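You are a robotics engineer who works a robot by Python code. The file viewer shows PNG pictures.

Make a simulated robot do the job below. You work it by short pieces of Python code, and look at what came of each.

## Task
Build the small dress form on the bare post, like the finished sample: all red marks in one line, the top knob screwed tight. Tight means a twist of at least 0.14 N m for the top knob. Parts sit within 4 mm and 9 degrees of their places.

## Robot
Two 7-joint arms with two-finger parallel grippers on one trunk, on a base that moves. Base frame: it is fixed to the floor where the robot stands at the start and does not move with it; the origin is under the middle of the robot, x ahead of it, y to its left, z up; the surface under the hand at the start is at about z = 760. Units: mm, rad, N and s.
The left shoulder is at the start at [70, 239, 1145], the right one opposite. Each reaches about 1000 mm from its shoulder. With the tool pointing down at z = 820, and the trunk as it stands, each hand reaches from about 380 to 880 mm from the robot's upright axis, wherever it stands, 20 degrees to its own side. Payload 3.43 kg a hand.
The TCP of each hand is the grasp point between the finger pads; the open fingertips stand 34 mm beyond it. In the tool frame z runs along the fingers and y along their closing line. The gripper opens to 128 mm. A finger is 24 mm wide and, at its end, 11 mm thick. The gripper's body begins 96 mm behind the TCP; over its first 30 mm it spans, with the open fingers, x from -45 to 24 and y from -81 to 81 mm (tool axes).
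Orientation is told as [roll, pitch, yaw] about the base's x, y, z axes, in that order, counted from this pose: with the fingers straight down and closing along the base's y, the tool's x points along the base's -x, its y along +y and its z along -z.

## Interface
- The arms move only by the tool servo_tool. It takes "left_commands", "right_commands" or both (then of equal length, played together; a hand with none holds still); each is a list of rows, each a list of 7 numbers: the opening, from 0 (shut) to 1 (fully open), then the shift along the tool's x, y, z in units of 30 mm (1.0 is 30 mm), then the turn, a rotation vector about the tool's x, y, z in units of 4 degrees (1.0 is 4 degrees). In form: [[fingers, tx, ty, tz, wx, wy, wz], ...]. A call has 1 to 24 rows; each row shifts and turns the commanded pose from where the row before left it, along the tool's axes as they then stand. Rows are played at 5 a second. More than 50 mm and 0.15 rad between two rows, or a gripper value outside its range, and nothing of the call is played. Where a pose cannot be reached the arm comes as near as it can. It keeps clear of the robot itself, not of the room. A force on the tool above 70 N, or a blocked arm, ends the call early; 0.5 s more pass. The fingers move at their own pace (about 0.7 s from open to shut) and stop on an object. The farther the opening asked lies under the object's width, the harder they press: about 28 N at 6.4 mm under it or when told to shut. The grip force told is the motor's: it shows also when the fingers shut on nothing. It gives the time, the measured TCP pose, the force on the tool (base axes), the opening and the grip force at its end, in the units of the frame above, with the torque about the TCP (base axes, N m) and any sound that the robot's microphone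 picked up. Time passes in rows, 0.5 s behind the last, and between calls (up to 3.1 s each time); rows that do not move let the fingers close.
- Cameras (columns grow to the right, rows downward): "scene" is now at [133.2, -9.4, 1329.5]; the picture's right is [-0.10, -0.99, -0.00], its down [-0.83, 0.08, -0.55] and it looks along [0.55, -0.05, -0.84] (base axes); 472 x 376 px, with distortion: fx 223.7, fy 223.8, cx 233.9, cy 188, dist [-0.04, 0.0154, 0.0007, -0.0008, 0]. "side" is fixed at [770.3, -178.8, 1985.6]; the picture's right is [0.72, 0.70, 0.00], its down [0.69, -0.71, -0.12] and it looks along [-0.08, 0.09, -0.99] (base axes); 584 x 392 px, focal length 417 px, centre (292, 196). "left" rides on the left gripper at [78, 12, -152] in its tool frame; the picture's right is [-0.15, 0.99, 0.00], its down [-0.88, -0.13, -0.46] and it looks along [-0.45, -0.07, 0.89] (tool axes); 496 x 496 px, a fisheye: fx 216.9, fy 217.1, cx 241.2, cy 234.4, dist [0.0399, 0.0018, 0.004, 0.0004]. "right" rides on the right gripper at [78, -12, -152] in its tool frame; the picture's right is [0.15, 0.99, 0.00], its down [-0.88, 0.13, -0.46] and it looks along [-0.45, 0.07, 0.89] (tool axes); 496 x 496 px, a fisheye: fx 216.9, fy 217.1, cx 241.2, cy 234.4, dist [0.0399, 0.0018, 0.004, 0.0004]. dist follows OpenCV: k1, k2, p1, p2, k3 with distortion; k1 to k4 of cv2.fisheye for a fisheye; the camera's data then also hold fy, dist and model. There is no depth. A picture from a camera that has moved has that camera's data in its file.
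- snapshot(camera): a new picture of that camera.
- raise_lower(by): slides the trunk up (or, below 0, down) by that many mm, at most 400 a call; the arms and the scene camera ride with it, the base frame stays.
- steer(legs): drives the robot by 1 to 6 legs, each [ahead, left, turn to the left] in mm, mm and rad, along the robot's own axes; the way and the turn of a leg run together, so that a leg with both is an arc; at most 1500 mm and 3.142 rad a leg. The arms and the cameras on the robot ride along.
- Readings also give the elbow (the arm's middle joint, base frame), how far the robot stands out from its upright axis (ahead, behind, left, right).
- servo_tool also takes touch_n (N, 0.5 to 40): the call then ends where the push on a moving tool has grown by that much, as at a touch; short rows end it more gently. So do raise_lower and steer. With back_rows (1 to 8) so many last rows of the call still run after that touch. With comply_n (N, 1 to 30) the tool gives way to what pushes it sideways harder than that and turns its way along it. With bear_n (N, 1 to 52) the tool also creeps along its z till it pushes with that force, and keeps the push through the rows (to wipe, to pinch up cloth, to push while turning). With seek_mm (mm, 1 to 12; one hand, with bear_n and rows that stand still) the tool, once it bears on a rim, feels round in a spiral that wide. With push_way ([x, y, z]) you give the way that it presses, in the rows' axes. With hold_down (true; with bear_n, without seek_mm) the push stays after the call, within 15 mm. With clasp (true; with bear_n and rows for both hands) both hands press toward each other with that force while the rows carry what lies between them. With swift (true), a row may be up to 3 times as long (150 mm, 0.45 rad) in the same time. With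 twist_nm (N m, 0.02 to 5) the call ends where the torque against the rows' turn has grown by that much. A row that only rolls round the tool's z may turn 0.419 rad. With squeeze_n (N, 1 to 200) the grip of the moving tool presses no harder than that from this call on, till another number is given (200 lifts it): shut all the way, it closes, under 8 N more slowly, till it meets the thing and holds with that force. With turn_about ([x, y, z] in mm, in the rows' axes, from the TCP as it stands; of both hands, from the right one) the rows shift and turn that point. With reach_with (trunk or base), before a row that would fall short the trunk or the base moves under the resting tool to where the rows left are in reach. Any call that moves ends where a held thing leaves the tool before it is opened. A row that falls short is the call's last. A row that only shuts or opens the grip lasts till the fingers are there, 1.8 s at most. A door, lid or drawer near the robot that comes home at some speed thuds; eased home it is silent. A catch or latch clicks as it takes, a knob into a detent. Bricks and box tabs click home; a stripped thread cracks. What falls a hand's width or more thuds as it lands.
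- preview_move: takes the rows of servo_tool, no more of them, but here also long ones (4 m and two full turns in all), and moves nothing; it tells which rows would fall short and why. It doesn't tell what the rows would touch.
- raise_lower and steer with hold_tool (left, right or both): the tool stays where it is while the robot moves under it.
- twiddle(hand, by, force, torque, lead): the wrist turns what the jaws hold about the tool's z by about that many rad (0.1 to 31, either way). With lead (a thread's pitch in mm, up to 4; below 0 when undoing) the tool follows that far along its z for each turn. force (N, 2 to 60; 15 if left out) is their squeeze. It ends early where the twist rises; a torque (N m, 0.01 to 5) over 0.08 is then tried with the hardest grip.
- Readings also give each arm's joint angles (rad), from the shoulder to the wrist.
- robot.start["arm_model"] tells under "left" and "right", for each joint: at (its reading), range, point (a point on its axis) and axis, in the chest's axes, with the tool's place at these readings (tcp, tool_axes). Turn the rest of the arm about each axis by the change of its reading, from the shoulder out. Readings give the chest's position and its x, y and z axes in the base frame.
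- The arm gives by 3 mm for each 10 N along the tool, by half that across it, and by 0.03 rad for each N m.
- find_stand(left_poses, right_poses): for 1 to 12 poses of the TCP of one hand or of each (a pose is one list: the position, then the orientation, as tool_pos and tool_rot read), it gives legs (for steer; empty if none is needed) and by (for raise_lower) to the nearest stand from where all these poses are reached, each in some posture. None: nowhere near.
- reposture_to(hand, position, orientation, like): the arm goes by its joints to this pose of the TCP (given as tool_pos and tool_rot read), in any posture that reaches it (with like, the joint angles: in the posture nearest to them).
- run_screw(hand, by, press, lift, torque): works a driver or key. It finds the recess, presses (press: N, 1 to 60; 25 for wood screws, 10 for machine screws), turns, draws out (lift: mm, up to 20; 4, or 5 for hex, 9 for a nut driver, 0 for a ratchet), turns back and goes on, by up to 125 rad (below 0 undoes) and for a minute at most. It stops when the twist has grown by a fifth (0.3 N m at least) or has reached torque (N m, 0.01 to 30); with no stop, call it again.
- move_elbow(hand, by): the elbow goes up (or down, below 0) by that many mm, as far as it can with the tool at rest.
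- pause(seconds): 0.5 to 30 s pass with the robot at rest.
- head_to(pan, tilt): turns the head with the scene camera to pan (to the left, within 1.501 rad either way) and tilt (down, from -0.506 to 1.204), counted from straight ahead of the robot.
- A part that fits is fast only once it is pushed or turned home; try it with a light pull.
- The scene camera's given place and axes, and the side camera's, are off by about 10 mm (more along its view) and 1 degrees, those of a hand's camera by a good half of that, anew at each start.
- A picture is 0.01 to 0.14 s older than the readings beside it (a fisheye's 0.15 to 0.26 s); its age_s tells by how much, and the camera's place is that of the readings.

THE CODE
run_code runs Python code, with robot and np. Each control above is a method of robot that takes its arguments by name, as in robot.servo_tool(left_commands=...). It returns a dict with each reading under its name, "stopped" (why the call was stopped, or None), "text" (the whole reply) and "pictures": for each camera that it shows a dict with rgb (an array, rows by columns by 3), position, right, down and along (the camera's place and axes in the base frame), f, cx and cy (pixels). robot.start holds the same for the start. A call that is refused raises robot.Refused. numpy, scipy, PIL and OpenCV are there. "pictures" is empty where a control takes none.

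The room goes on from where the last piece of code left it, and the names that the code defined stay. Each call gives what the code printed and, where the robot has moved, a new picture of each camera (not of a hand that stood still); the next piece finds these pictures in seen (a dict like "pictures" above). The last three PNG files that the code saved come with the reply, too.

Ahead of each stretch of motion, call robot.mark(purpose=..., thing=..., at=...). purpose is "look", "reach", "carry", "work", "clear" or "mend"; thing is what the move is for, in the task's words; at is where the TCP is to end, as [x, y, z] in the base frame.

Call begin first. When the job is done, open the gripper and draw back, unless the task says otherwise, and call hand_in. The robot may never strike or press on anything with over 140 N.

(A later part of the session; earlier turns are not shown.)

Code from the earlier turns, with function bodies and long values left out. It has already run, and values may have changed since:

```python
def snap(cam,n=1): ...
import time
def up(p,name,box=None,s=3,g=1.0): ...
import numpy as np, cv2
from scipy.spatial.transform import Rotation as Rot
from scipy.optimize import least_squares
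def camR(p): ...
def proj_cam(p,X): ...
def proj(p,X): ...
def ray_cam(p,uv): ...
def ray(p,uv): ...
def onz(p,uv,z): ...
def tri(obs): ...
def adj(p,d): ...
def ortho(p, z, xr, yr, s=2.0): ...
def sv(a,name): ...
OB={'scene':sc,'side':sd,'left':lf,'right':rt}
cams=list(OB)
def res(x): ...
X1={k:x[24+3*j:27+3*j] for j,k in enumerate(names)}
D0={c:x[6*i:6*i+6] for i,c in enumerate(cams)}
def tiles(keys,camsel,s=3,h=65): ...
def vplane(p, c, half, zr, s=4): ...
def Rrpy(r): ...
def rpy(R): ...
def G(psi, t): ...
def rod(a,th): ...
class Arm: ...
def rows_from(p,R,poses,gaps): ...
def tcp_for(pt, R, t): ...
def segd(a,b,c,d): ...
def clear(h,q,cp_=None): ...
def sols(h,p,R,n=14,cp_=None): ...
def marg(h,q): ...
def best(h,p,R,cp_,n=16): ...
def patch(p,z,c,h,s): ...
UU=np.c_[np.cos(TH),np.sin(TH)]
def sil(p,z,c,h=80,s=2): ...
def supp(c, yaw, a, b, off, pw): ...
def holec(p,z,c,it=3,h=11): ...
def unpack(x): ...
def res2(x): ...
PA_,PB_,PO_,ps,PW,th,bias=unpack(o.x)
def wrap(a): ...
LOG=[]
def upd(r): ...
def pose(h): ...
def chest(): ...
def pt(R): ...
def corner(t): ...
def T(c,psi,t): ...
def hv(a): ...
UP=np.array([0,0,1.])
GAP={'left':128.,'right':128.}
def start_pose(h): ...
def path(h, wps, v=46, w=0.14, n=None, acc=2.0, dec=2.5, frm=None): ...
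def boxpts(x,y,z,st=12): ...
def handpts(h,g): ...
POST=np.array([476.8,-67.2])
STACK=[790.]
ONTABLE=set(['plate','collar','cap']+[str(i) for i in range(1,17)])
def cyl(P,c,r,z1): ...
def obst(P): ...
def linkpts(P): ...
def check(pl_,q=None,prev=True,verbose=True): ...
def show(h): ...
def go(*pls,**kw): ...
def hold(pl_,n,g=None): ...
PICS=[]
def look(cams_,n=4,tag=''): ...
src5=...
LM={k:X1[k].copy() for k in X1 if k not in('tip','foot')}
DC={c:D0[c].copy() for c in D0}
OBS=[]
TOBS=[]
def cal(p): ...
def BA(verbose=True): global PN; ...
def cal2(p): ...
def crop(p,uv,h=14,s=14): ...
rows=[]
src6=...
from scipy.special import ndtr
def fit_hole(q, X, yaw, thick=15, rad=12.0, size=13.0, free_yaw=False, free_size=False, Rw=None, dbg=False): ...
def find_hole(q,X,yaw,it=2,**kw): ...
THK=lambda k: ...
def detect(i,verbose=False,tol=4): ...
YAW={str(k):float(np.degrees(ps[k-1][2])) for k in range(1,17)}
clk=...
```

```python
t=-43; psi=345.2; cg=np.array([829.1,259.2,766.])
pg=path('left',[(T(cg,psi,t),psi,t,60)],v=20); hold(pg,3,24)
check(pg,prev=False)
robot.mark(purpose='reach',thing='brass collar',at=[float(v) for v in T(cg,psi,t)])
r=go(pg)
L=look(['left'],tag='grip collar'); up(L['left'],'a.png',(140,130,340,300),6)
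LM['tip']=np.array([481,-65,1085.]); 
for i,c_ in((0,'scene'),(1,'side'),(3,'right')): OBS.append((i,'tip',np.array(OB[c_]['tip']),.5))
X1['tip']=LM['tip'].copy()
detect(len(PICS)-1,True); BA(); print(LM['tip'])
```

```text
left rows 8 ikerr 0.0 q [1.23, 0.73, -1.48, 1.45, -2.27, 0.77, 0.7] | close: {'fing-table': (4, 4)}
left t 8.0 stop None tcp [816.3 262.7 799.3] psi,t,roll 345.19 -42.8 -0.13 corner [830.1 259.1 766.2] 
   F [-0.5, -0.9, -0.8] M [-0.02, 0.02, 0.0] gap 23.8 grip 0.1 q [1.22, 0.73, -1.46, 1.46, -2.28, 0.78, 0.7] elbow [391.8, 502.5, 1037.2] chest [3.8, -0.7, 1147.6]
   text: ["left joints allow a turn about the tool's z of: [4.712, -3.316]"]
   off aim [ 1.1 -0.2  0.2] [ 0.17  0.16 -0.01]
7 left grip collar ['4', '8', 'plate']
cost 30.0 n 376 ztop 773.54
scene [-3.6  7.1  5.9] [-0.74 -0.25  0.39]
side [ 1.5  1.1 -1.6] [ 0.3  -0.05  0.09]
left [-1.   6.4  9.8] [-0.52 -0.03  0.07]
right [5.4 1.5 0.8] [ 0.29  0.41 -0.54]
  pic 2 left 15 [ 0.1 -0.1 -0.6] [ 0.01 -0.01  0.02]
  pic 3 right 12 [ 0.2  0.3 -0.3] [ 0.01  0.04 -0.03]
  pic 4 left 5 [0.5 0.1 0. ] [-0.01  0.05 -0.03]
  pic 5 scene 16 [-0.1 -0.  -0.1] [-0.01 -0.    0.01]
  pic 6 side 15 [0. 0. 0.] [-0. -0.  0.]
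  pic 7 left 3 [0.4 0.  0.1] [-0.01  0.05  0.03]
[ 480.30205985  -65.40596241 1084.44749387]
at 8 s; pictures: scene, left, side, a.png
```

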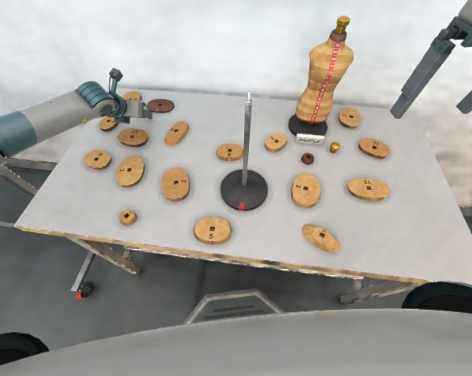

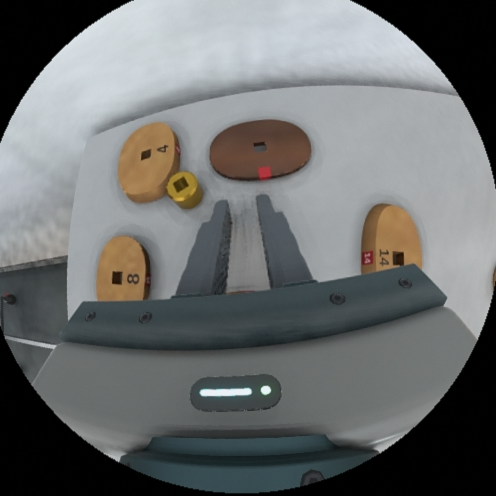

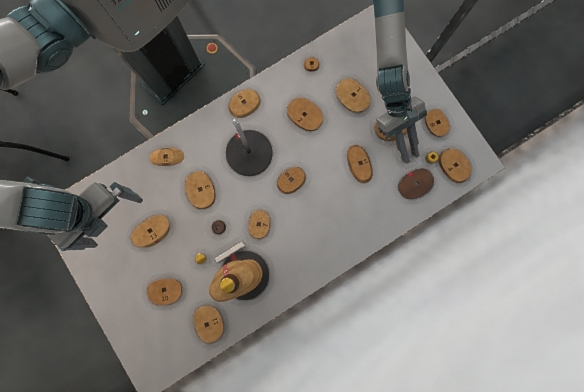

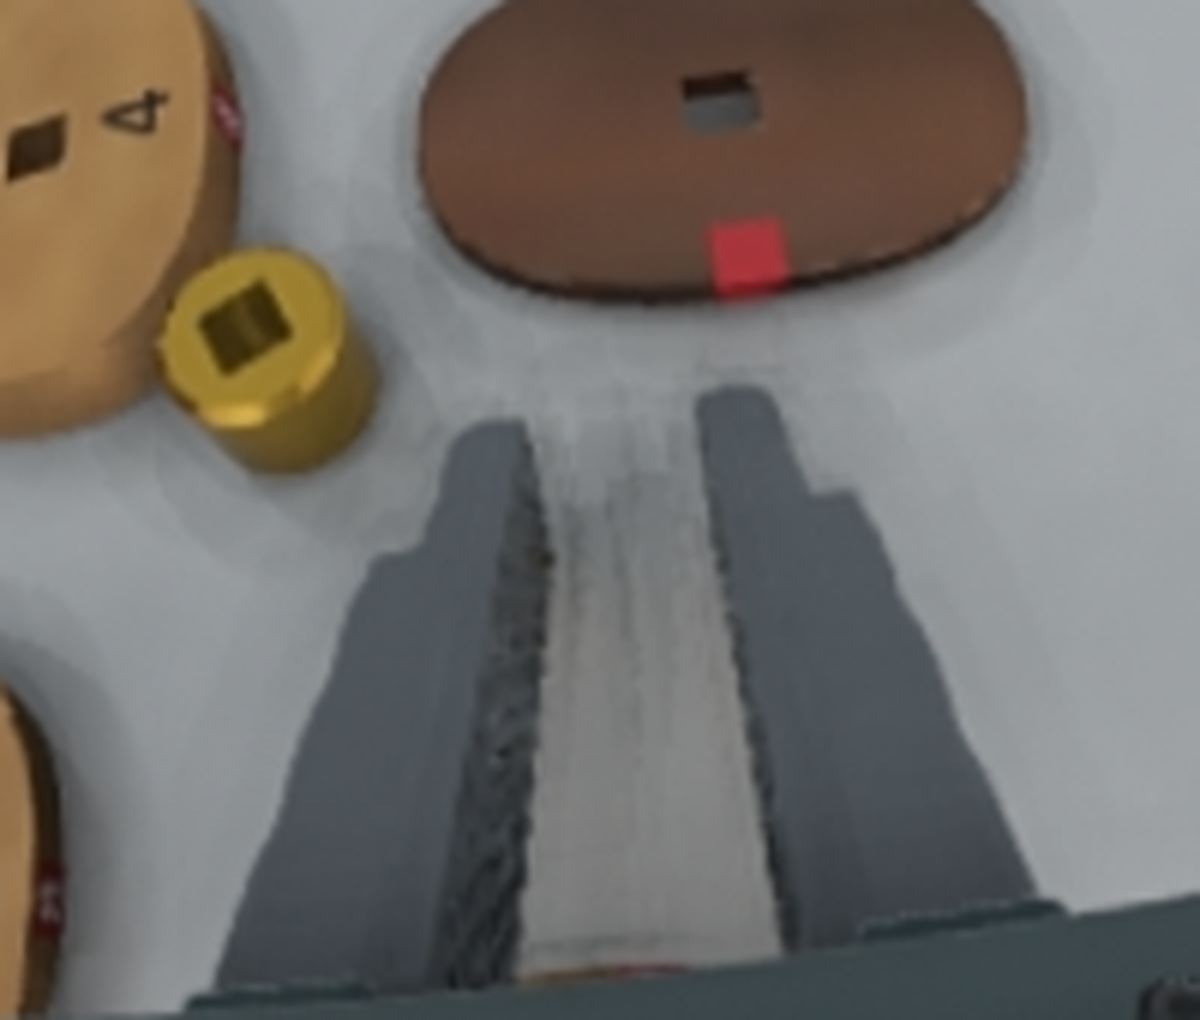

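```python
print(LOG[-1]['text'])
ONTABLE.discard('collar'); PICS[7]['on'].discard('collar')
L2=look(['side','scene'],tag='after miss')
q=cal2(PICS[7])
for k in['plate','4','8']:
    r=find_hole(q,LM[k],YAW[k],thick=THK(k),rad=11.5,free_yaw=True); print(k,(r['X']-LM[k]).round(1),round(r['yaw'],1),round(r['rel'],3))
c0=onz(q,[140+245/6-.5,130+327/6-.5],783.4)[0]
for y0 in(10,30,50):
    r=find_hole(q,c0,y0,thick=24,rad=11.5,free_yaw=True); print(r['X'].round(1),round(r['yaw'],1),round(r['rel'],3))
print(tri([(q,proj(q,r['X'])[0]),(cal(L2['side']),(432.5,157))]))
ims=[]
for p_ in(PICS[4],PICS[7],PICS[6],L2['side']):
    a=np.clip(ortho(cal(p_),766,(780,1000),(150,390),3),0,255).astype(np.uint8)[:660,:720].copy()
    cv2.circle(a,(int((390-259.2)*3),int((1000-829.1)*3)),int(16.5*3),(255,0,0),1); ims.append(a)
sv(np.vstack([np.hstack(ims[:2]),np.hstack(ims[2:])]),'a.png')
up(L2['scene'],'b.png',(60,60,200,150),10,.8)
```

```text
time_s: 8.0
left_tool_pos: [816.3, 262.7, 799.3]
left_tool_rot: [-0.003, 0.747, 2.881]
left_ft_force: [-0.5, -0.9, -0.8]
left_mean force: [-0.21, -0.17, 0.11]
left_ft_torque: [-0.02, 0.02, 0.0]
left_finger_gap: 23.8
left_gripper_force: 0.1
left_joint angles: [1.22, 0.733, -1.461, 1.464, -2.283, 0.782, 0.702]
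left_elbow: [391.8, 502.5, 1037.2]
right_tool_pos: [439.8, -412.3, 1079.6]
right_tool_rot: [0.002, 0.003, 0.003]
right_ft_force: [-0.3, -0.2, -0.9]
right_mean force: [-0.07, 0.16, 0.17]
right_ft_torque: [0.01, 0.04, 0.03]
right_finger_gap: 127.8
right_gripper_force: 0.0
right_joint angles: [-0.216, 2.178, 0.309, 2.121, 2.108, -1.309, 0.637]
right_elbow: [154.2, -585.7, 1385.5]
left joints allow a turn about the tool's z of: [4.712, -3.316]
trunk travel left (down, up): [-625.0, 315.0]
robot x, y, heading: [1.6, -3.7, 0.002]
stands out: [853.0, 299.0, 579.0, 675.0]
chest position: [3.8, -0.7, 1147.6]
chest axes: [[1.0, -0.0001, -0.0036], [0.0001, 1.0, 0.0004], [0.0036, -0.0004, 1.0]]
head pan, tilt: [-0.101, 0.988]
plate [0.  0.1 0. ] 164.4 0.07
4 [0. 0. 0.] -101.3 0.074
8 [-0.1 -0.   0. ] -109.9 0.066
[882.2 301.2 783.4] 9.1 0.068
[882.2 301.2 783.4] 9.1 0.068
[882.2 301.2 783.4] 9.1 0.068
[883.88158331 300.96602245 780.15917909]
at 8 s; pictures: a.png, b.png
```

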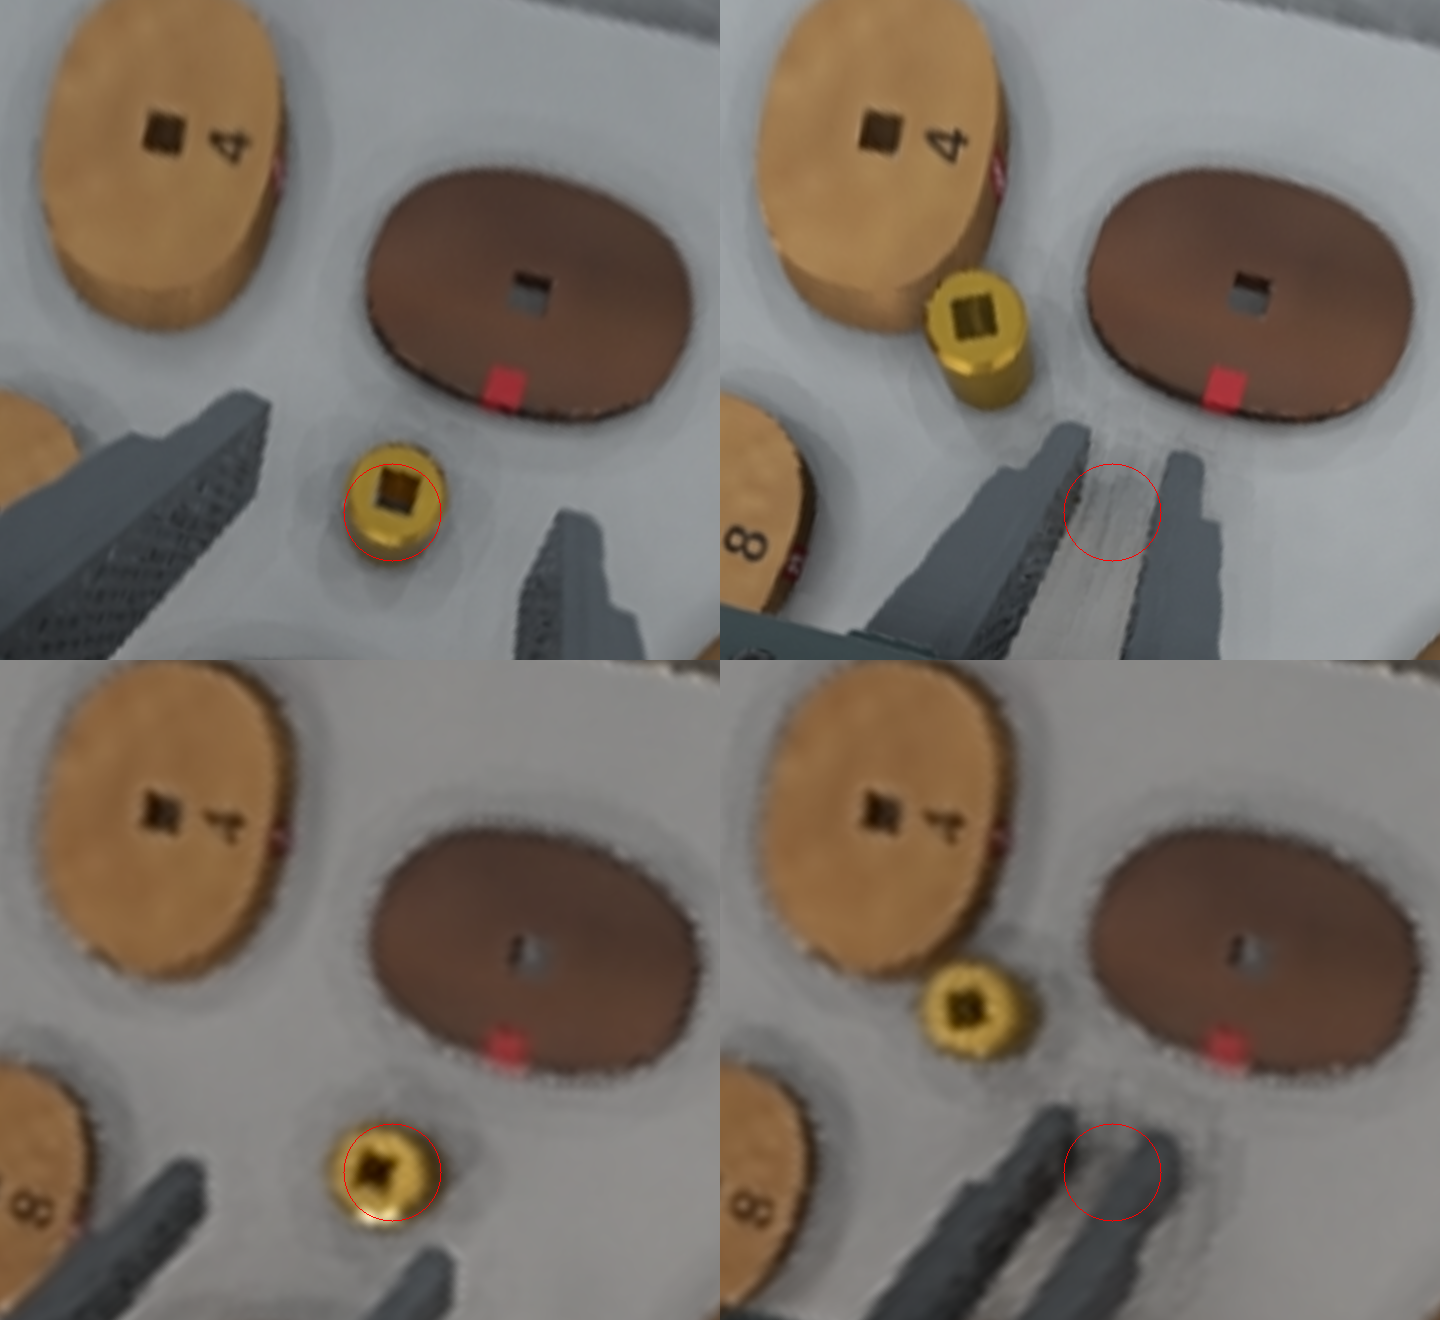

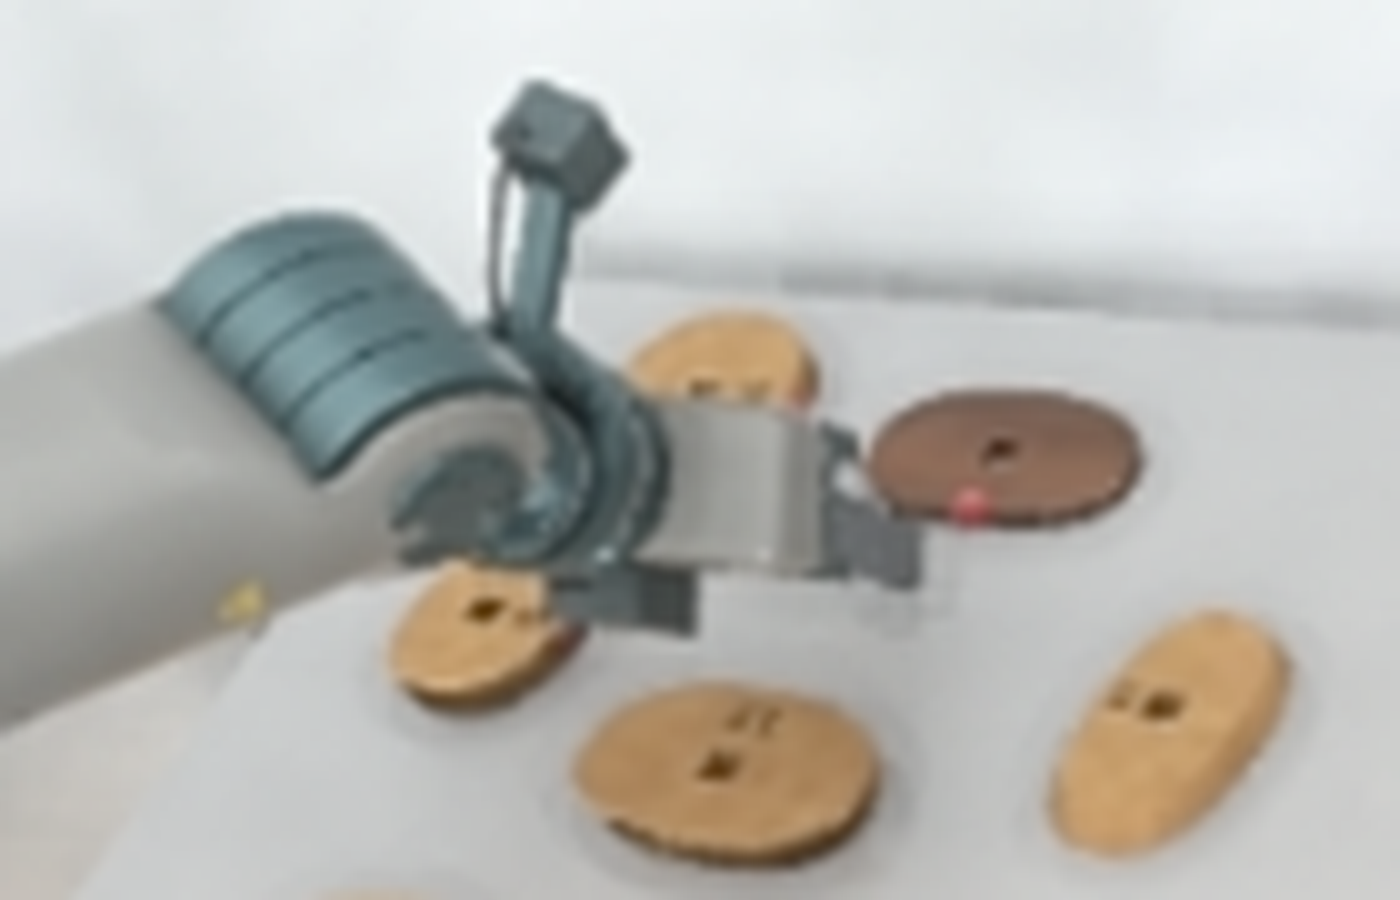

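```python
OBS[:]=[o for o in OBS if not(o[1]=='collar' and o[0]>=7)]
cc=np.array([882.2,301.2,760.]); psi=12; t=-43
pre=cc+UP*30-hv(psi)*18
pm=path('left',[(T([828,272,795],355,t),355,t,48),(T(pre,psi,t),psi,t,48)],v=22,w=.09)
pm['gaps']=[48]*len(pm['gaps'])
for r_ in pm['rows']: r_[0]=48/128
check(pm,prev=False)
robot.mark(purpose='mend',thing='brass collar',at=[float(v) for v in T(pre,psi,t)])
r=go(pm)
L=look(['left'],tag='pre collar 2'); up(L['left'],'a.png',(140,130,340,300),6,.8)
detect(len(PICS)-1,True)
q=cal(L['left']); r=find_hole(q,np.r_[cc[:2],783.4],9,thick=24,rad=11.5,free_yaw=True,free_size=True); print(r)
```

```text
left rows 8 ikerr 0.0 q [1.24, 0.61, -1.4, 1.34, -2.5, 1.09, 1.13] | close: {'fing-table': (11, 0)}
left t 10.2 stop None tcp [849.9 294.7 823.7] psi,t,roll 12.04 -43.2 0.33 corner [864.1 297.5 790.7] 
   F [-0.2, -0.6, 0.4] M [0.01, -0.01, 0.05] gap 47.7 grip 0.0 q [1.25, 0.62, -1.41, 1.37, -2.49, 1.09, 1.15] elbow [421.5, 463.8, 1037.8] chest [4.2, -1.2, 1143.7]
   text: ["left joints allow a turn about the tool's z of: [4.712, -2.269]"]
   off aim [-0.6  0.2  0.6] [-0.28 -0.27  0.04]
10 left pre collar 2 ['4', '8', 'plate']
{'X': array([882.7453553 , 300.56021391, 783.4       ]), 'yaw': np.float64(8.010389428884631), 'size': np.float64(12.586106273438105), 'sig': np.float64(0.6479667815072954), 'rel': np.float64(0.07201666853154846), 'co': array([136.70222997,  64.53994835, -46.45287102]), 'n': 404}
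at 10 s; pictures: scene, left, side, a.png
```

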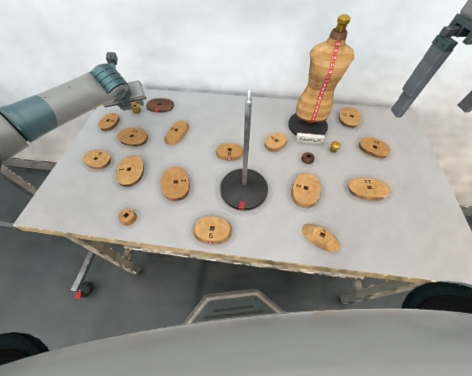

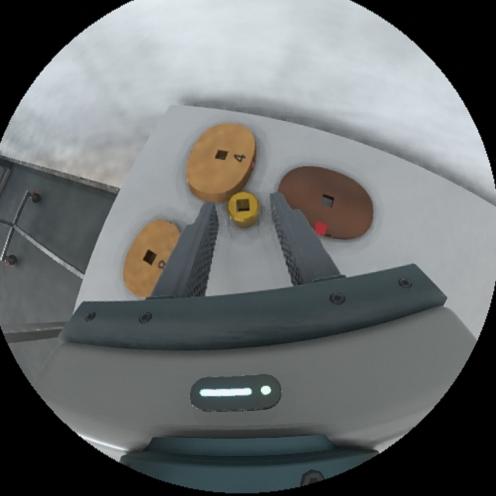

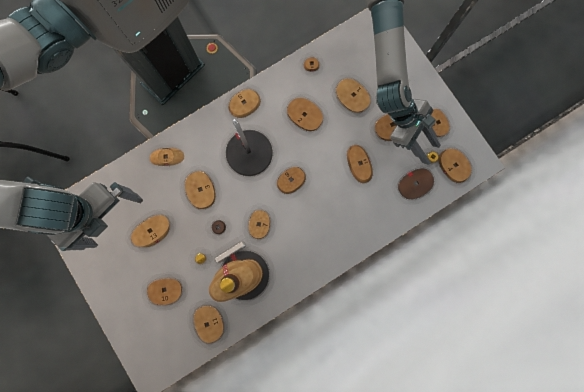

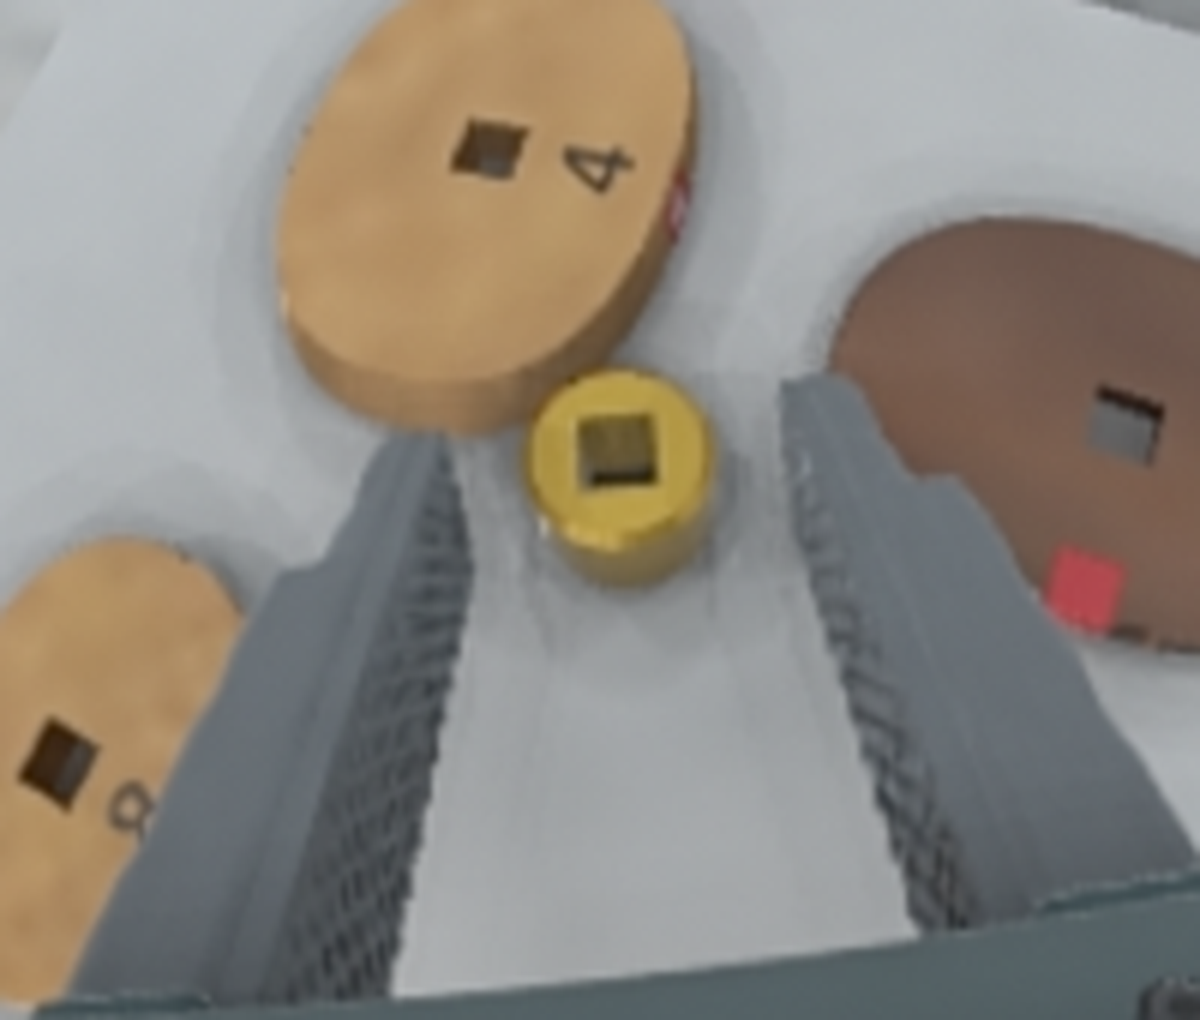

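```python
ZT=759.5; TK=14.3
def part_dist(k,P):
    if k=='plate': a0=a1=55;b0=b1=40.5;o0=o1=-1;th=5.5
    elif k=='cap': a0=b0=20;a1=b1=18;o0=o1=0;th=15
    else: i=int(k); a0,b0,o0,a1,b1,o1=PA_[i-1],PB_[i-1],PO_[i-1],PA_[i],PB_[i],PO_[i]; th=TK
    y=np.radians(YAW.get(k,0)); h0=supp(LM[k][:2],y,a0,b0,o0,PW); h1=supp(LM[k][:2],y,a1,b1,o1,PW)
    f=np.clip((P[:,2]-ZT)/th,0,1)[:,None]; dr=(P[:,:2]@UU.T-(h0*(1-f)+h1*f)).max(1); dz=P[:,2]-ZT-th
    return np.where((dr>0)&(dz>0),np.hypot(dr,dz),np.maximum(dr,dz))
def parts_clear(pl_,lim=15):
    out={}
    for i,((p,R),g) in enumerate(zip(pl_['poses'],pl_['gaps'])):
        if p[2]>900: continue
        Pf=np.vstack([boxpts((-12,12),(s*g/2,s*(g/2+11)),(0,34),2.5) for s in(1,-1)]+list(handpts(pl_['h'],g).values()))@R.T+p
        Pf=Pf[Pf[:,2]<800]
        if not len(Pf): continue
        for k in ONTABLE:
            if np.linalg.norm(LM[k][:2]-p[:2])<260:
                d=part_dist(k,Pf).min()
                if d<out.get(k,(lim,))[0]: out[k]=(round(d,1),i)
    print('  parts near:',out)
psi=12; t=-43; cg=np.array([882.7,300.6,764.])+hv(psi)*1.5
pg=path('left',[(T(cg,psi,t),psi,t,48)],v=7); parts_clear(pg)
robot.mark(purpose='mend',thing='brass collar',at=[float(v) for v in T(cg,psi,t)])
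r=go(pg,touch_n=4)
if r['stopped'] is None:
    r=upd(robot.servo_tool(left_commands=[[0,0,0,0,0,0,0]]*2,squeeze_n=7.5)); GAP['left']=0; show('left')
L=look(['left'],tag='grip collar 2'); up(L['left'],'a.png',(140,130,340,300),6,.8)
```

```text
parts near: {'plate': (np.float64(0.9), 6), '4': (np.float64(5.9), 6)}
left t 12.2 stop None tcp [870.  297.8 797.6] psi,t,roll 11.84 -42.74 -0.25 corner [883.9 300.9 764.5] 
   F [-1.0, -0.2, 0.0] M [0.01, 0.02, 0.0] gap 47.7 grip 0.0 q [1.23, 0.57, -1.42, 1.24, -2.49, 1.02, 1.1] elbow [431.1, 441.8, 1019.7] chest [4.3, -1.2, 1143.7]
   text: ["left joints allow a turn about the tool's z of: [4.712, -2.269]"]
   off aim [-0.1 -0.1  0.5] [ 0.19  0.3  -0.16]
left t 14.0 stop None tcp [870.2 297.3 797.4] psi,t,roll 12.02 -42.8 -0.5 corner [884.1 300.6 764.3] 
   F [-0.7, 0.1, 0.5] M [0.01, -0.07, 0.03] gap 31.7 grip 5.5 q [1.23, 0.57, -1.42, 1.23, -2.49, 1.02, 1.1] elbow [428.6, 442.6, 1018.6] chest [4.3, -1.2, 1143.7]
   text: ["left joints allow a turn about the tool's z of: [4.712, -2.269]"]
at 14 s; pictures: scene, left, side, a.png
```

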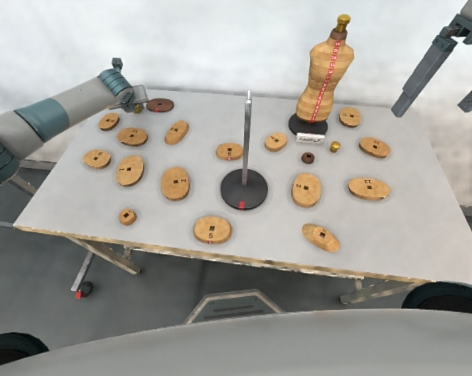

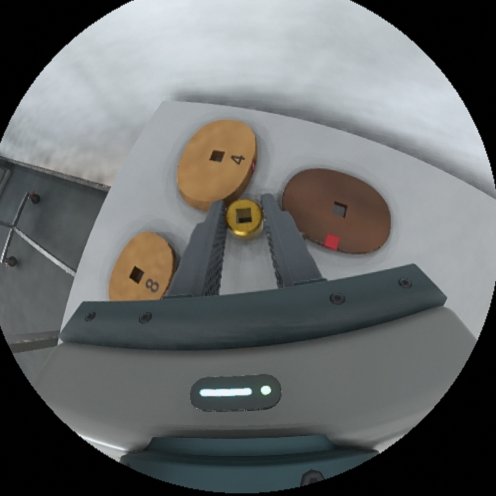

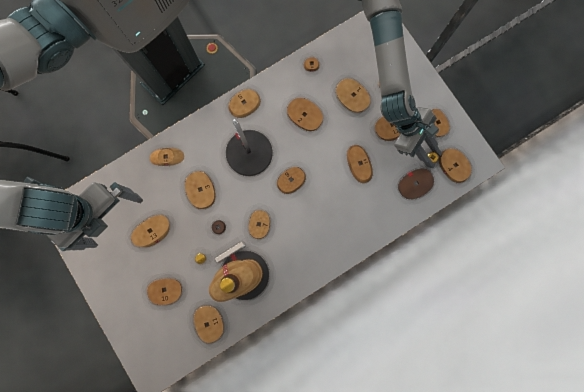

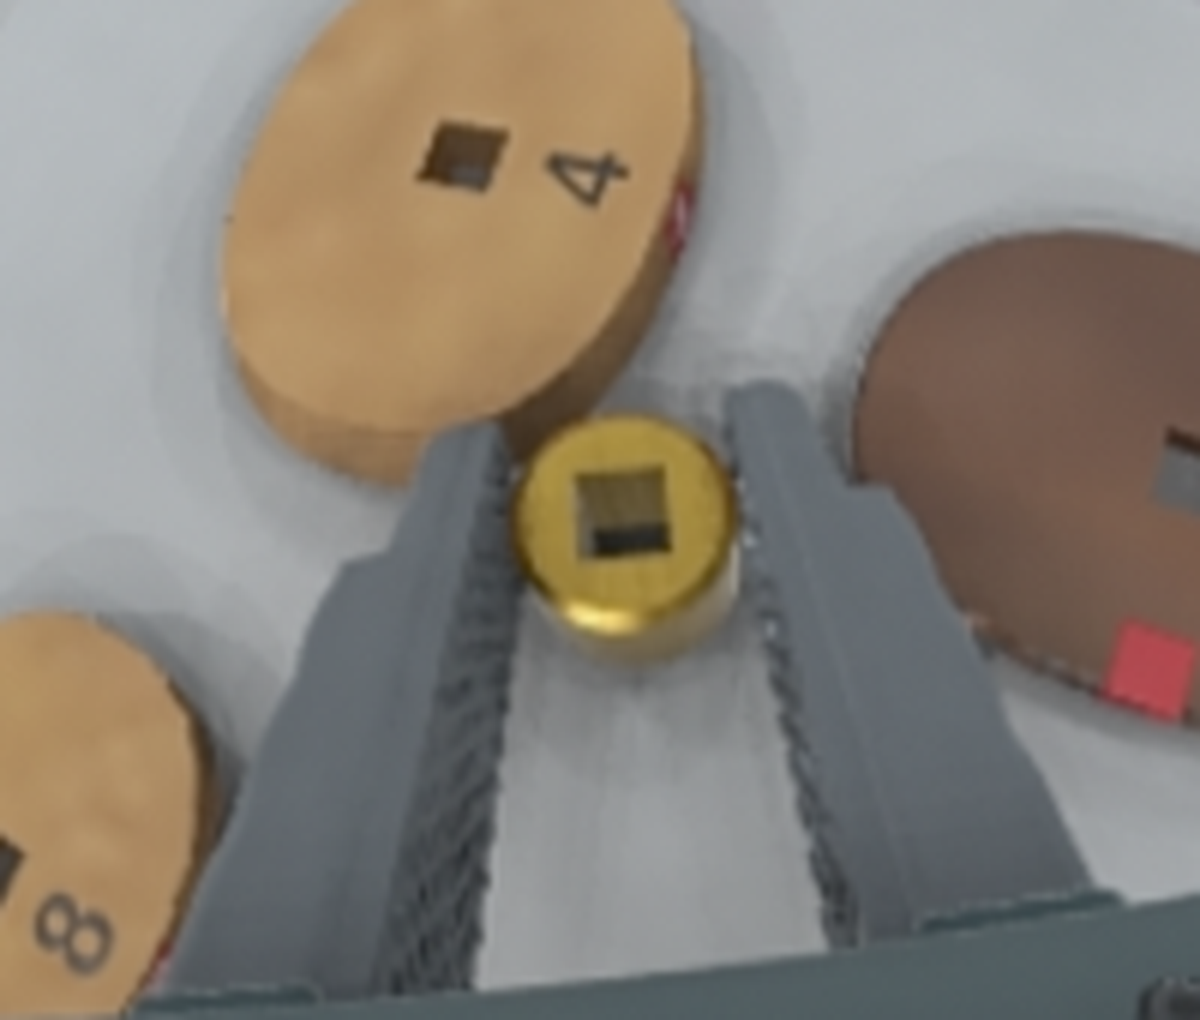

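```python
for i,p in enumerate(PICS):
    if p['cam']=='left':
        st=p['state']; tp=np.array(st['left_tool_pos']); tR=Rrpy(st['left_tool_rot'])
        Rc=tR.T@camR(p); print(i,((np.array(p['position'])-tp)@tR).round(2),np.degrees(Rot.from_matrix(Rc).as_rotvec()).round(2), p['position'])
r=robot.snapshot(camera='left'); print(r['text']); print({k:v for k,v in r['pictures']['left'].items() if k!='rgb'})
q=cal(L['left']); r=find_hole(q,np.array([882.7,300.6,783.4]),9,thick=24,rad=11.5,free_yaw=True,free_size=True); print(r)
```

```text
2 [  78.29   11.03 -152.03] [-20.03 -23.3   96.47] [ 546.   104.1 1215.9]
4 [  79.33   11.74 -151.38] [-20.03 -23.31  96.42] [ 739.   275.4 1016.7]
7 [  78.31   12.15 -153.08] [-19.93 -23.24  96.38] [768.1 262.5 964.8]
10 [  77.55   12.41 -152.61] [-20.15 -23.16  96.43] [805.4 273.5 988.1]
11 [  78.06   11.26 -151.92] [-20.06 -23.16  96.45] [827.9 275.3 961.8]
taken
{'position': array([827.9, 275.3, 961.8]), 'right': array([ 0.0992, -0.9892, -0.108 ]), 'down': array([-0.9623, -0.0678, -0.2634]), 'along': array([ 0.2533,  0.13  , -0.9586]), 'f': 216.9, 'cx': 241.2, 'cy': 234.4, 'fy': 217.1, 'dist': array([0.0399, 0.0018, 0.004 , 0.0004]), 'model': 'fisheye', 'age_s': 0.159}
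{'X': array([883.32377785, 299.77549982, 783.4       ]), 'yaw': np.float64(8.87464681720789), 'size': np.float64(12.70813609788332), 'sig': np.float64(0.6965827040590034), 'rel': np.float64(0.07525263463669539), 'co': array([119.15046017,  62.42169895, -39.72566388]), 'n': 574}
at 14 s; pictures: none, as the robot has not moved
```

```python
src7 = r'''
NOM={}
def nominal(h):
    ps_=[p for p in PICS if p['cam']==h]; Rs=[Rrpy(p['state'][h+'_tool_rot']).T@camR(p) for p in ps_]
    pos=np.mean([(np.array(p['position'])-np.array(p['state'][h+'_tool_pos']))@Rrpy(p['state'][h+'_tool_rot']) for p in ps_],axis=0)
    return pos,Rot.from_matrix(Rs).mean().as_matrix()
def toolcam(p):
    pos,R=nominal(p['cam']); q=dict(p); q['position']=pos; q['right'],q['down'],q['along']=R.T; return adj(q,DC[p['cam']])
def camtool(p):
    # the tool's pose as the picture's camera data give it
    pos,R=nominal(p['cam']); Rt=camR(p)@R.T; return np.array(p['position'])-Rt@pos,Rt
def Rz(a): return Rot.from_euler('z',a,degrees=True).as_matrix()
HELD={}
def set_held(h,k,p,X,yaw):
    tp,tR=camtool(p); HELD[h]=dict(k=k,X=(np.array(X)-tp)@tR,R=tR.T@Rz(yaw),th={'plate':5.5,'collar':23.7,'cap':14.5}.get(k,TK))
def remeasure(h,p,apply=True,**kw):
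    H=HELD[h]; r=find_hole(toolcam(p),H['X'],0,thick=H['th'],rad=11.5,size=12.6,free_yaw=True,Rw=H['R'],**kw)
    print('  in hand: shift',((r['X']-H['X'])@H['R']).round(2),'yaw',round(r['yaw'],2),'rel',round(r['rel'],3))
    if apply: H['X']=r['X']
    return r
def held_pose(h,X,yaw):
    # tool pose that puts the top of the held part's hole at X, level, with its mark at yaw
    H=HELD[h]; R=Rz(yaw)@H['R'].T; return np.array(X,float)-R@H['X'],R
def held_now(h,tp=None):
    H=HELD[h]; p,R=tp or pose(h); Rp=R@H['R']; return p+R@H['X'],np.degrees(np.arctan2(Rp[1,0],Rp[0,0])),Rp[:,2]
def wp(pR,g=0):
    psi,t=pt(pR[1]); return (pR[0],psi,t,g)
def setgap(pl_,g):
    pl_['gaps']=[g]*len(pl_['gaps'])
    for r_ in pl_['rows']: r_[0]=g/128
    return pl_
'''
open('lib7.py','w').write(src7); exec(src7)
set_held('left','collar',L['left'],r['X'],r['yaw']); print(HELD)
# red mark of the stand
for i in(0,2,3,5):
    a,X,Y=patch(cal2(PICS[i]),767,(480.4-58,-65.4+13),20,4); w=np.clip(a[...,0]-a[...,1]-45,0,None); c_=np.array([(w*X).sum(),(w*Y).sum()])/w.sum(); print(i,c_.round(1),np.degrees(np.arctan2(c_[1]+65.4,c_[0]-480.4)).round(1))
POST[:]=[480.4,-65.4]; STACK[0]=785
hov=held_pose('left',np.r_[POST,1084.5+23.7+14]+hv(80)*42,257.5)
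p0,R_=pose('left'); psi0,t0=pt(R_)
pc=path('left',[(p0+np.array([-12,-3,45]),psi0-2,t0,32),(np.array([690,215,1010.]),322,t0,32),wp(hov,32)])
check(pc); parts_clear(pc); setgap(pc,0)
robot.mark(purpose='carry',thing='brass collar',at=[float(v) for v in hov[0]])
r=go(pc,squeeze_n=10)
L=look(['left','scene','side'],tag='hover collar'); up(L['left'],'a.png',(160,110,340,290),7,.8); remeasure('left',L['left'],apply=False)
```

```text
{'left': {'k': 'collar', 'X': array([ 0.45160293,  0.70707838, 19.01012043]), 'R': array([[ 0.73260525,  0.03420004,  0.67979402],
       [ 0.05405953, -0.99850547, -0.00802503],
       [ 0.67850359,  0.04262853, -0.73335918]]), 'th': 23.7}}
0 [423.6 -51.9] 166.7
2 [420.2 -53.7] 169.0
3 [422.8 -46.7] 162.1
5 [423.9 -51.8] 166.5
left rows 17 ikerr 0.0001 q [1.64, 0.59, -1.18, 1.97, -1.13, 1.22, -0.3] | close: {'fing-table': (20, 0), 'fing-post': (39, 16)}
  preview: every row is in reach
  parts near: {}
left t 18.2 stop None tcp [ 489.    -8.8 1136. ] psi,t,roll 260.51 -43.2 -0.25 corner [ 486.7  -23.2 1103. ] 
   F [0.1, -0.1, -1.7] M [0.03, -0.05, 0.0] gap 31.6 grip 7.9 q [1.64, 0.6, -1.18, 1.98, -1.12, 1.22, -0.3] elbow [438.3, 456.3, 1181.9] chest [3.0, -0.8, 1142.2]
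   text: ["left joints allow a turn about the tool's z of: [2.793, -4.538]"]
   off aim [-1.4  2.3  0.2] [-0.41 -0.19 -0.09]
  in hand: shift [-0.22  0.24  0.  ] yaw -0.27 rel 0.085
at 18 s; pictures: scene, left, side, a.png
```

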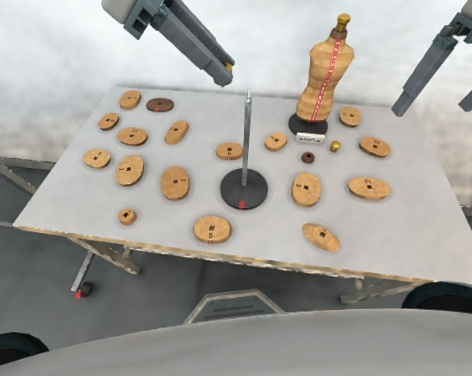

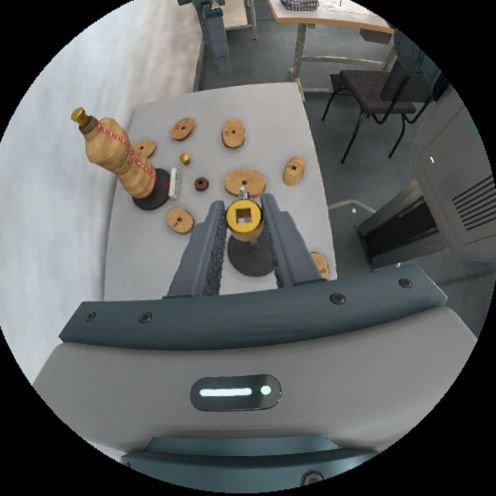

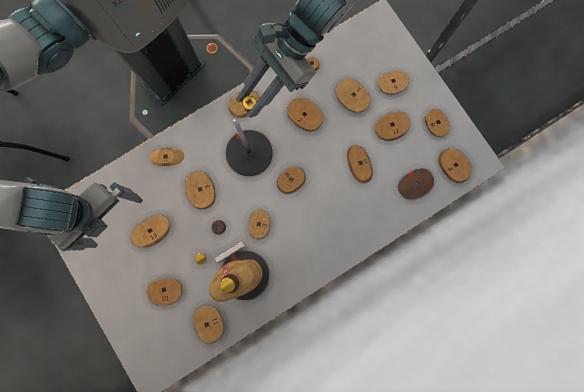

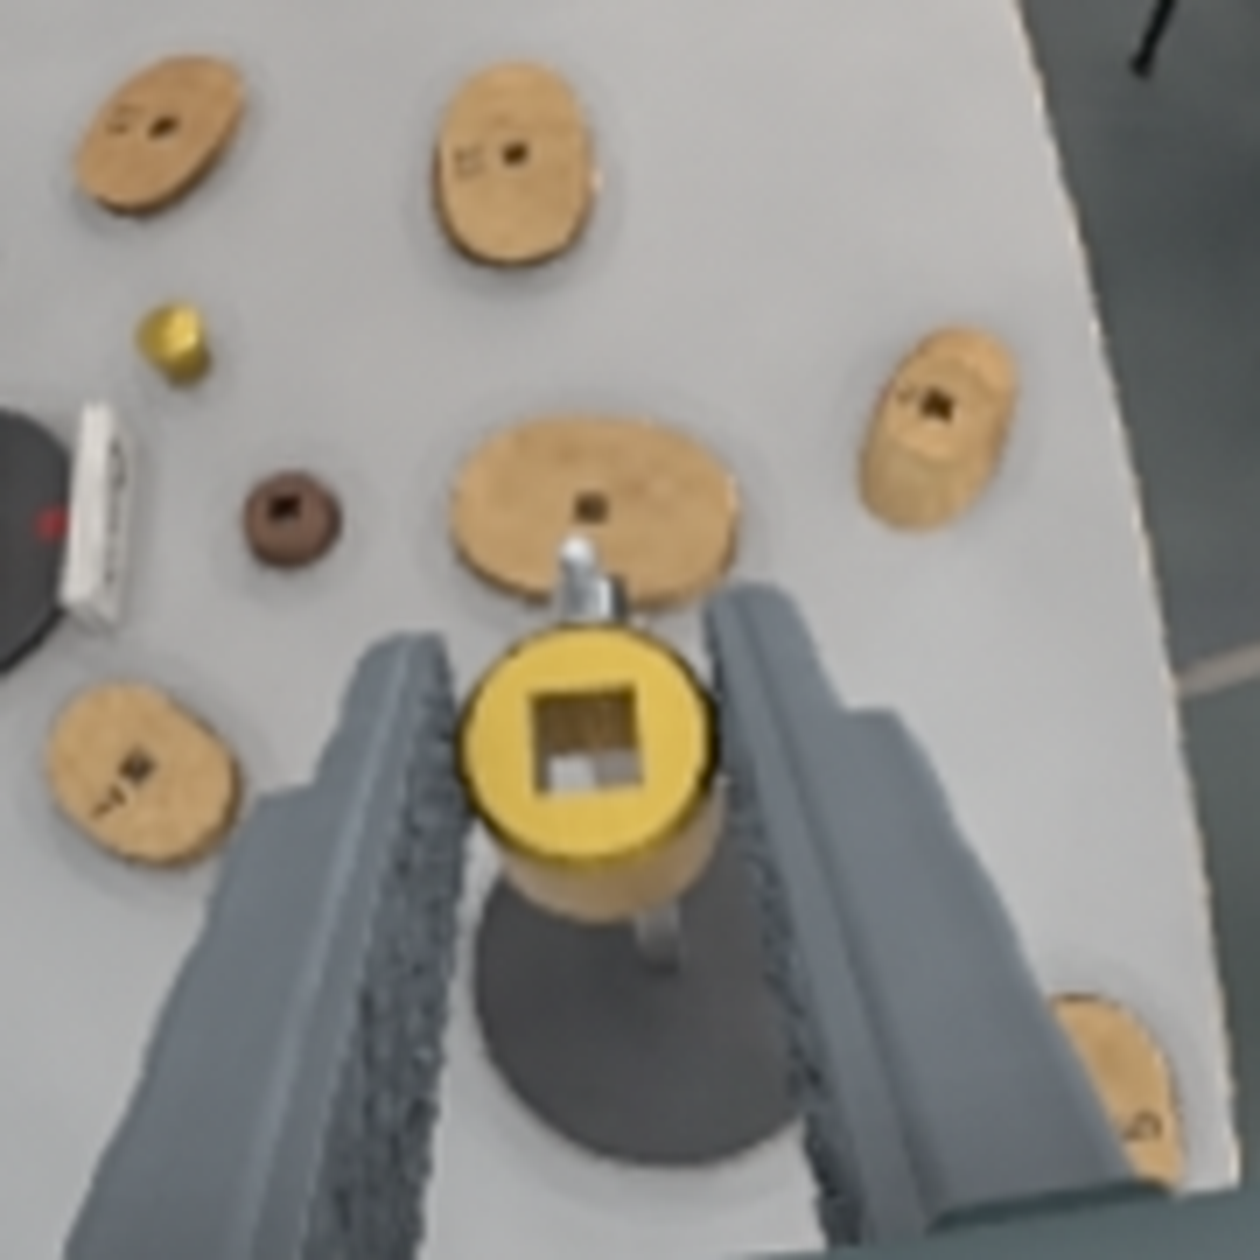

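```python
n=len(PICS)
for i in range(n-3,n): detect(i,True)
detect(11,True)
rows=[]
for i in (n-3,n-2,n-1,0,1,3):
    uv=proj(cal(PICS[i]),LM['tip'])[0]; b,u0,v0=crop(PICS[i],uv,12,20); print(i,PICS[i]['cam'],u0,v0)
    for z in(1084.5,1066,1058):
        x_=proj(cal(PICS[i]),np.r_[LM['tip'][:2],z])[0]; cv2.circle(b,(int((x_[0]-u0+.5)*20),int((x_[1]-v0+.5)*20)),3,(255,0,0),-1)
    x_=proj(cal(PICS[i]),held_now('left')[0])[0]; cv2.circle(b,(int((x_[0]-u0+.5)*20),int((x_[1]-v0+.5)*20)),3,(0,0,255),-1)
    rows.append(b)
sv(np.vstack([np.hstack(rows[:3]),np.hstack(rows[3:])]),'a.png')
Xh,yh,nh=held_now('left',camtool(L['left'])); print(Xh,yh,nh, held_now('left'))
r=find_hole(cal(L['side']),Xh,yh,thick=23.7,rad=11.5,size=12.6); print(r)
```

```text
12 left hover collar ['10', '11', '13', '15', '3', '7']
13 scene hover collar ['1', '10', '11', '12', '13', '14', '15', '16', '2', '3', '4', '5', '6', '7', '8', '9', 'plate']
14 side hover collar ['1', '10', '11', '12', '13', '14', '15', '2', '3', '4', '6', '8', '9', 'plate']
11 left grip collar 2 ['4', '8', 'plate']
12 left 229 176
13 scene 236 77
14 side 222 108
0 scene 236 78
1 side 222 108
3 right 453 282
[ 486.83236913  -20.82664809 1122.844116  ] -102.57094428503812 [0.00524011 0.0041759  0.99997755] (array([ 486.16038871,  -21.85331286, 1122.44875597]), np.float64(-102.59394730527792), array([0.00467306, 0.00580591, 0.99997223]))
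{'X': array([ 488.56093498,  -19.97707064, 1122.844116  ]), 'yaw': np.float64(-102.57094428503812), 'size': np.float64(12.6), 'sig': np.float64(0.4107603899098173), 'rel': np.float64(0.12845734755073385), 'co': array([165.97144114,  57.64874609,  66.89529764]), 'n': 90}
at 18 s; pictures: a.png
```

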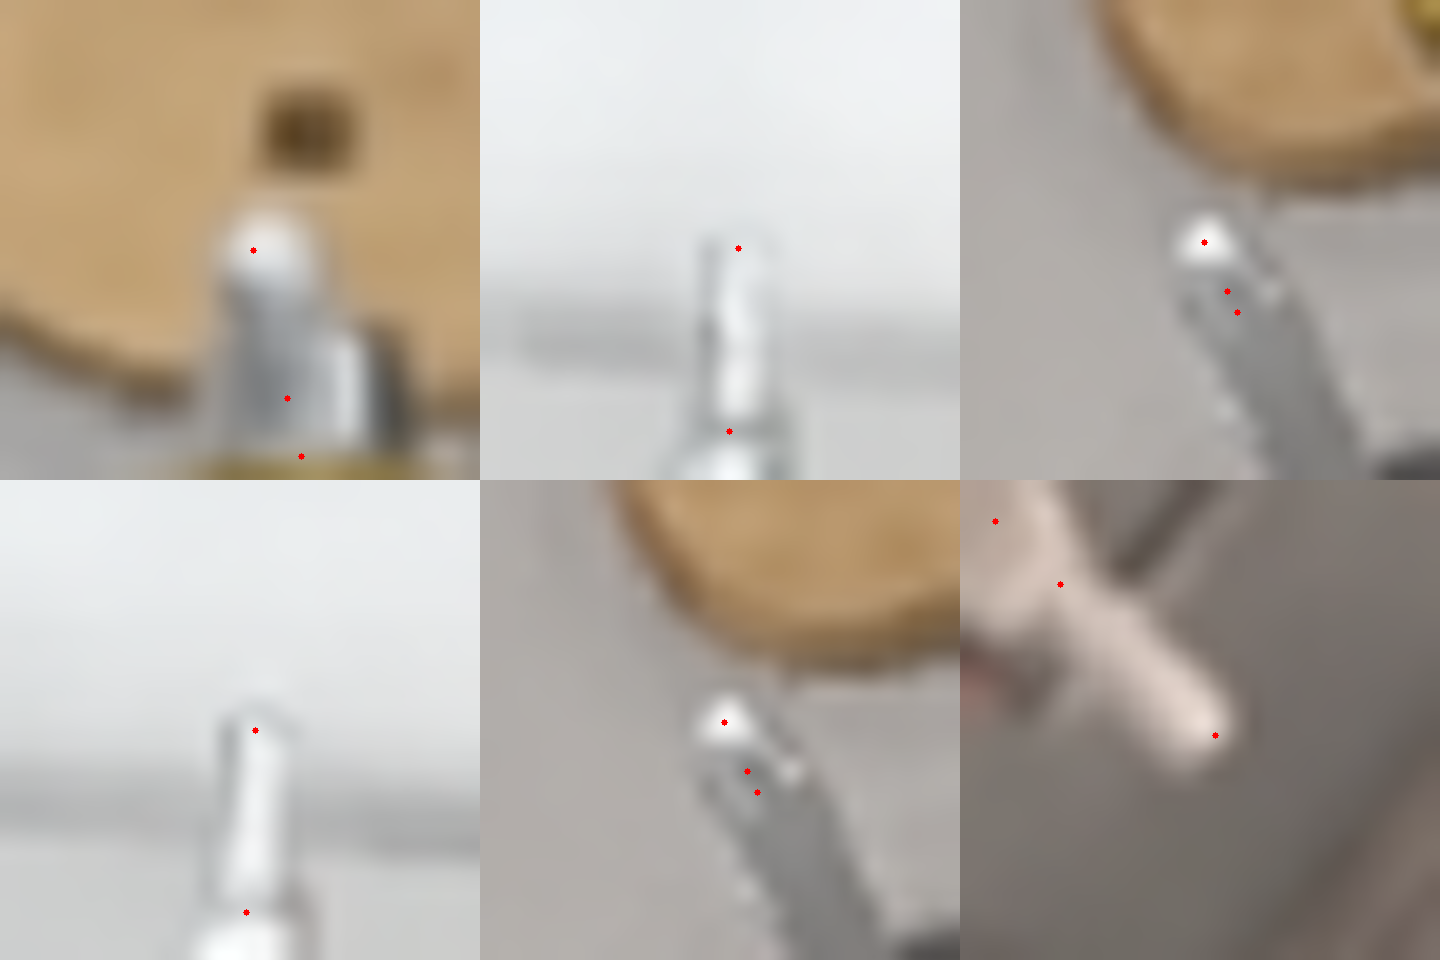

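```python
OBS[:]=[o for o in OBS if o[1]!='tip']
for i,u0,v0,u,v in [(12,229,176,264,252),(13,236,77,737-480,250),(14,222,108,1205-960,243),(0,236,78,255,730-480),(1,222,108,725-480,723-480),(3,453,282,1203-960,735-480)]:
    OBS.append((i,'tip',np.array([u0+u/20-.5,v0+v/20-.5]),.35))
TOBS.append((14,'left',HELD['left']['X'].copy(),proj(cal(L['side']),r['X'])[0],.4))
t0=time.time(); BA(); print(LM['tip'],time.time()-t0)
print(onz(cal(PICS[12]),OBS[-6][2],LM['tip'][2]))
r=find_hole(cal(PICS[11]),np.array([882.7,300.6,LM['collar'][2]]),9,thick=24,rad=11.5,free_yaw=True); set_held('left','collar',PICS[11],r['X'],r['yaw']); remeasure('left',L['left'])
print(LM['collar'],LM['plate'],held_now('left',camtool(L['left'])))
```

```text
cost 38.6 n 500 ztop 773.81
scene [-3.2  7.3  5.6] [-0.72 -0.27  0.39]
side [-0.7  0.4 -2.1] [0.27 0.04 0.08]
left [-1.   6.1  9.6] [-0.61 -0.05  0.05]
right [5.4 1.2 0.6] [ 0.22  0.41 -0.55]
  pic 7 left 3 [ 0.5 -0.  -0.2] [0.01 0.04 0.04]
  pic 10 left 3 [-0.4  0.   0.4] [-0.02 -0.04 -0.02]
  pic 11 left 3 [0.4 0.2 0.4] [-0.03  0.03 -0.05]
  pic 12 left 7 [-0.1 -0.3 -0. ] [-0.02 -0.01  0.04]
  pic 13 scene 18 [-0.   0.  -0.1] [-0.    0.    0.01]
  pic 14 side 15 [-0.  0. -0.] [-0. -0. -0.]
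[ 479.94013258  -65.61560748 1084.49955803] 4.516188621520996
[[ 479.84370931  -65.15712109 1084.49955803]]
  in hand: shift [-0.06  0.11  0.  ] yaw 0.07 rel 0.084
[828.5431885  258.75255067 783.65624964] [901.82728995 212.92739407 765.72503185] (array([ 487.10720891,  -20.57494717, 1123.17876018]), np.float64(-102.86025647581042), array([0.00535359, 0.00384992, 0.99997826]))
at 18 s; pictures: none, as the robot has not moved
```

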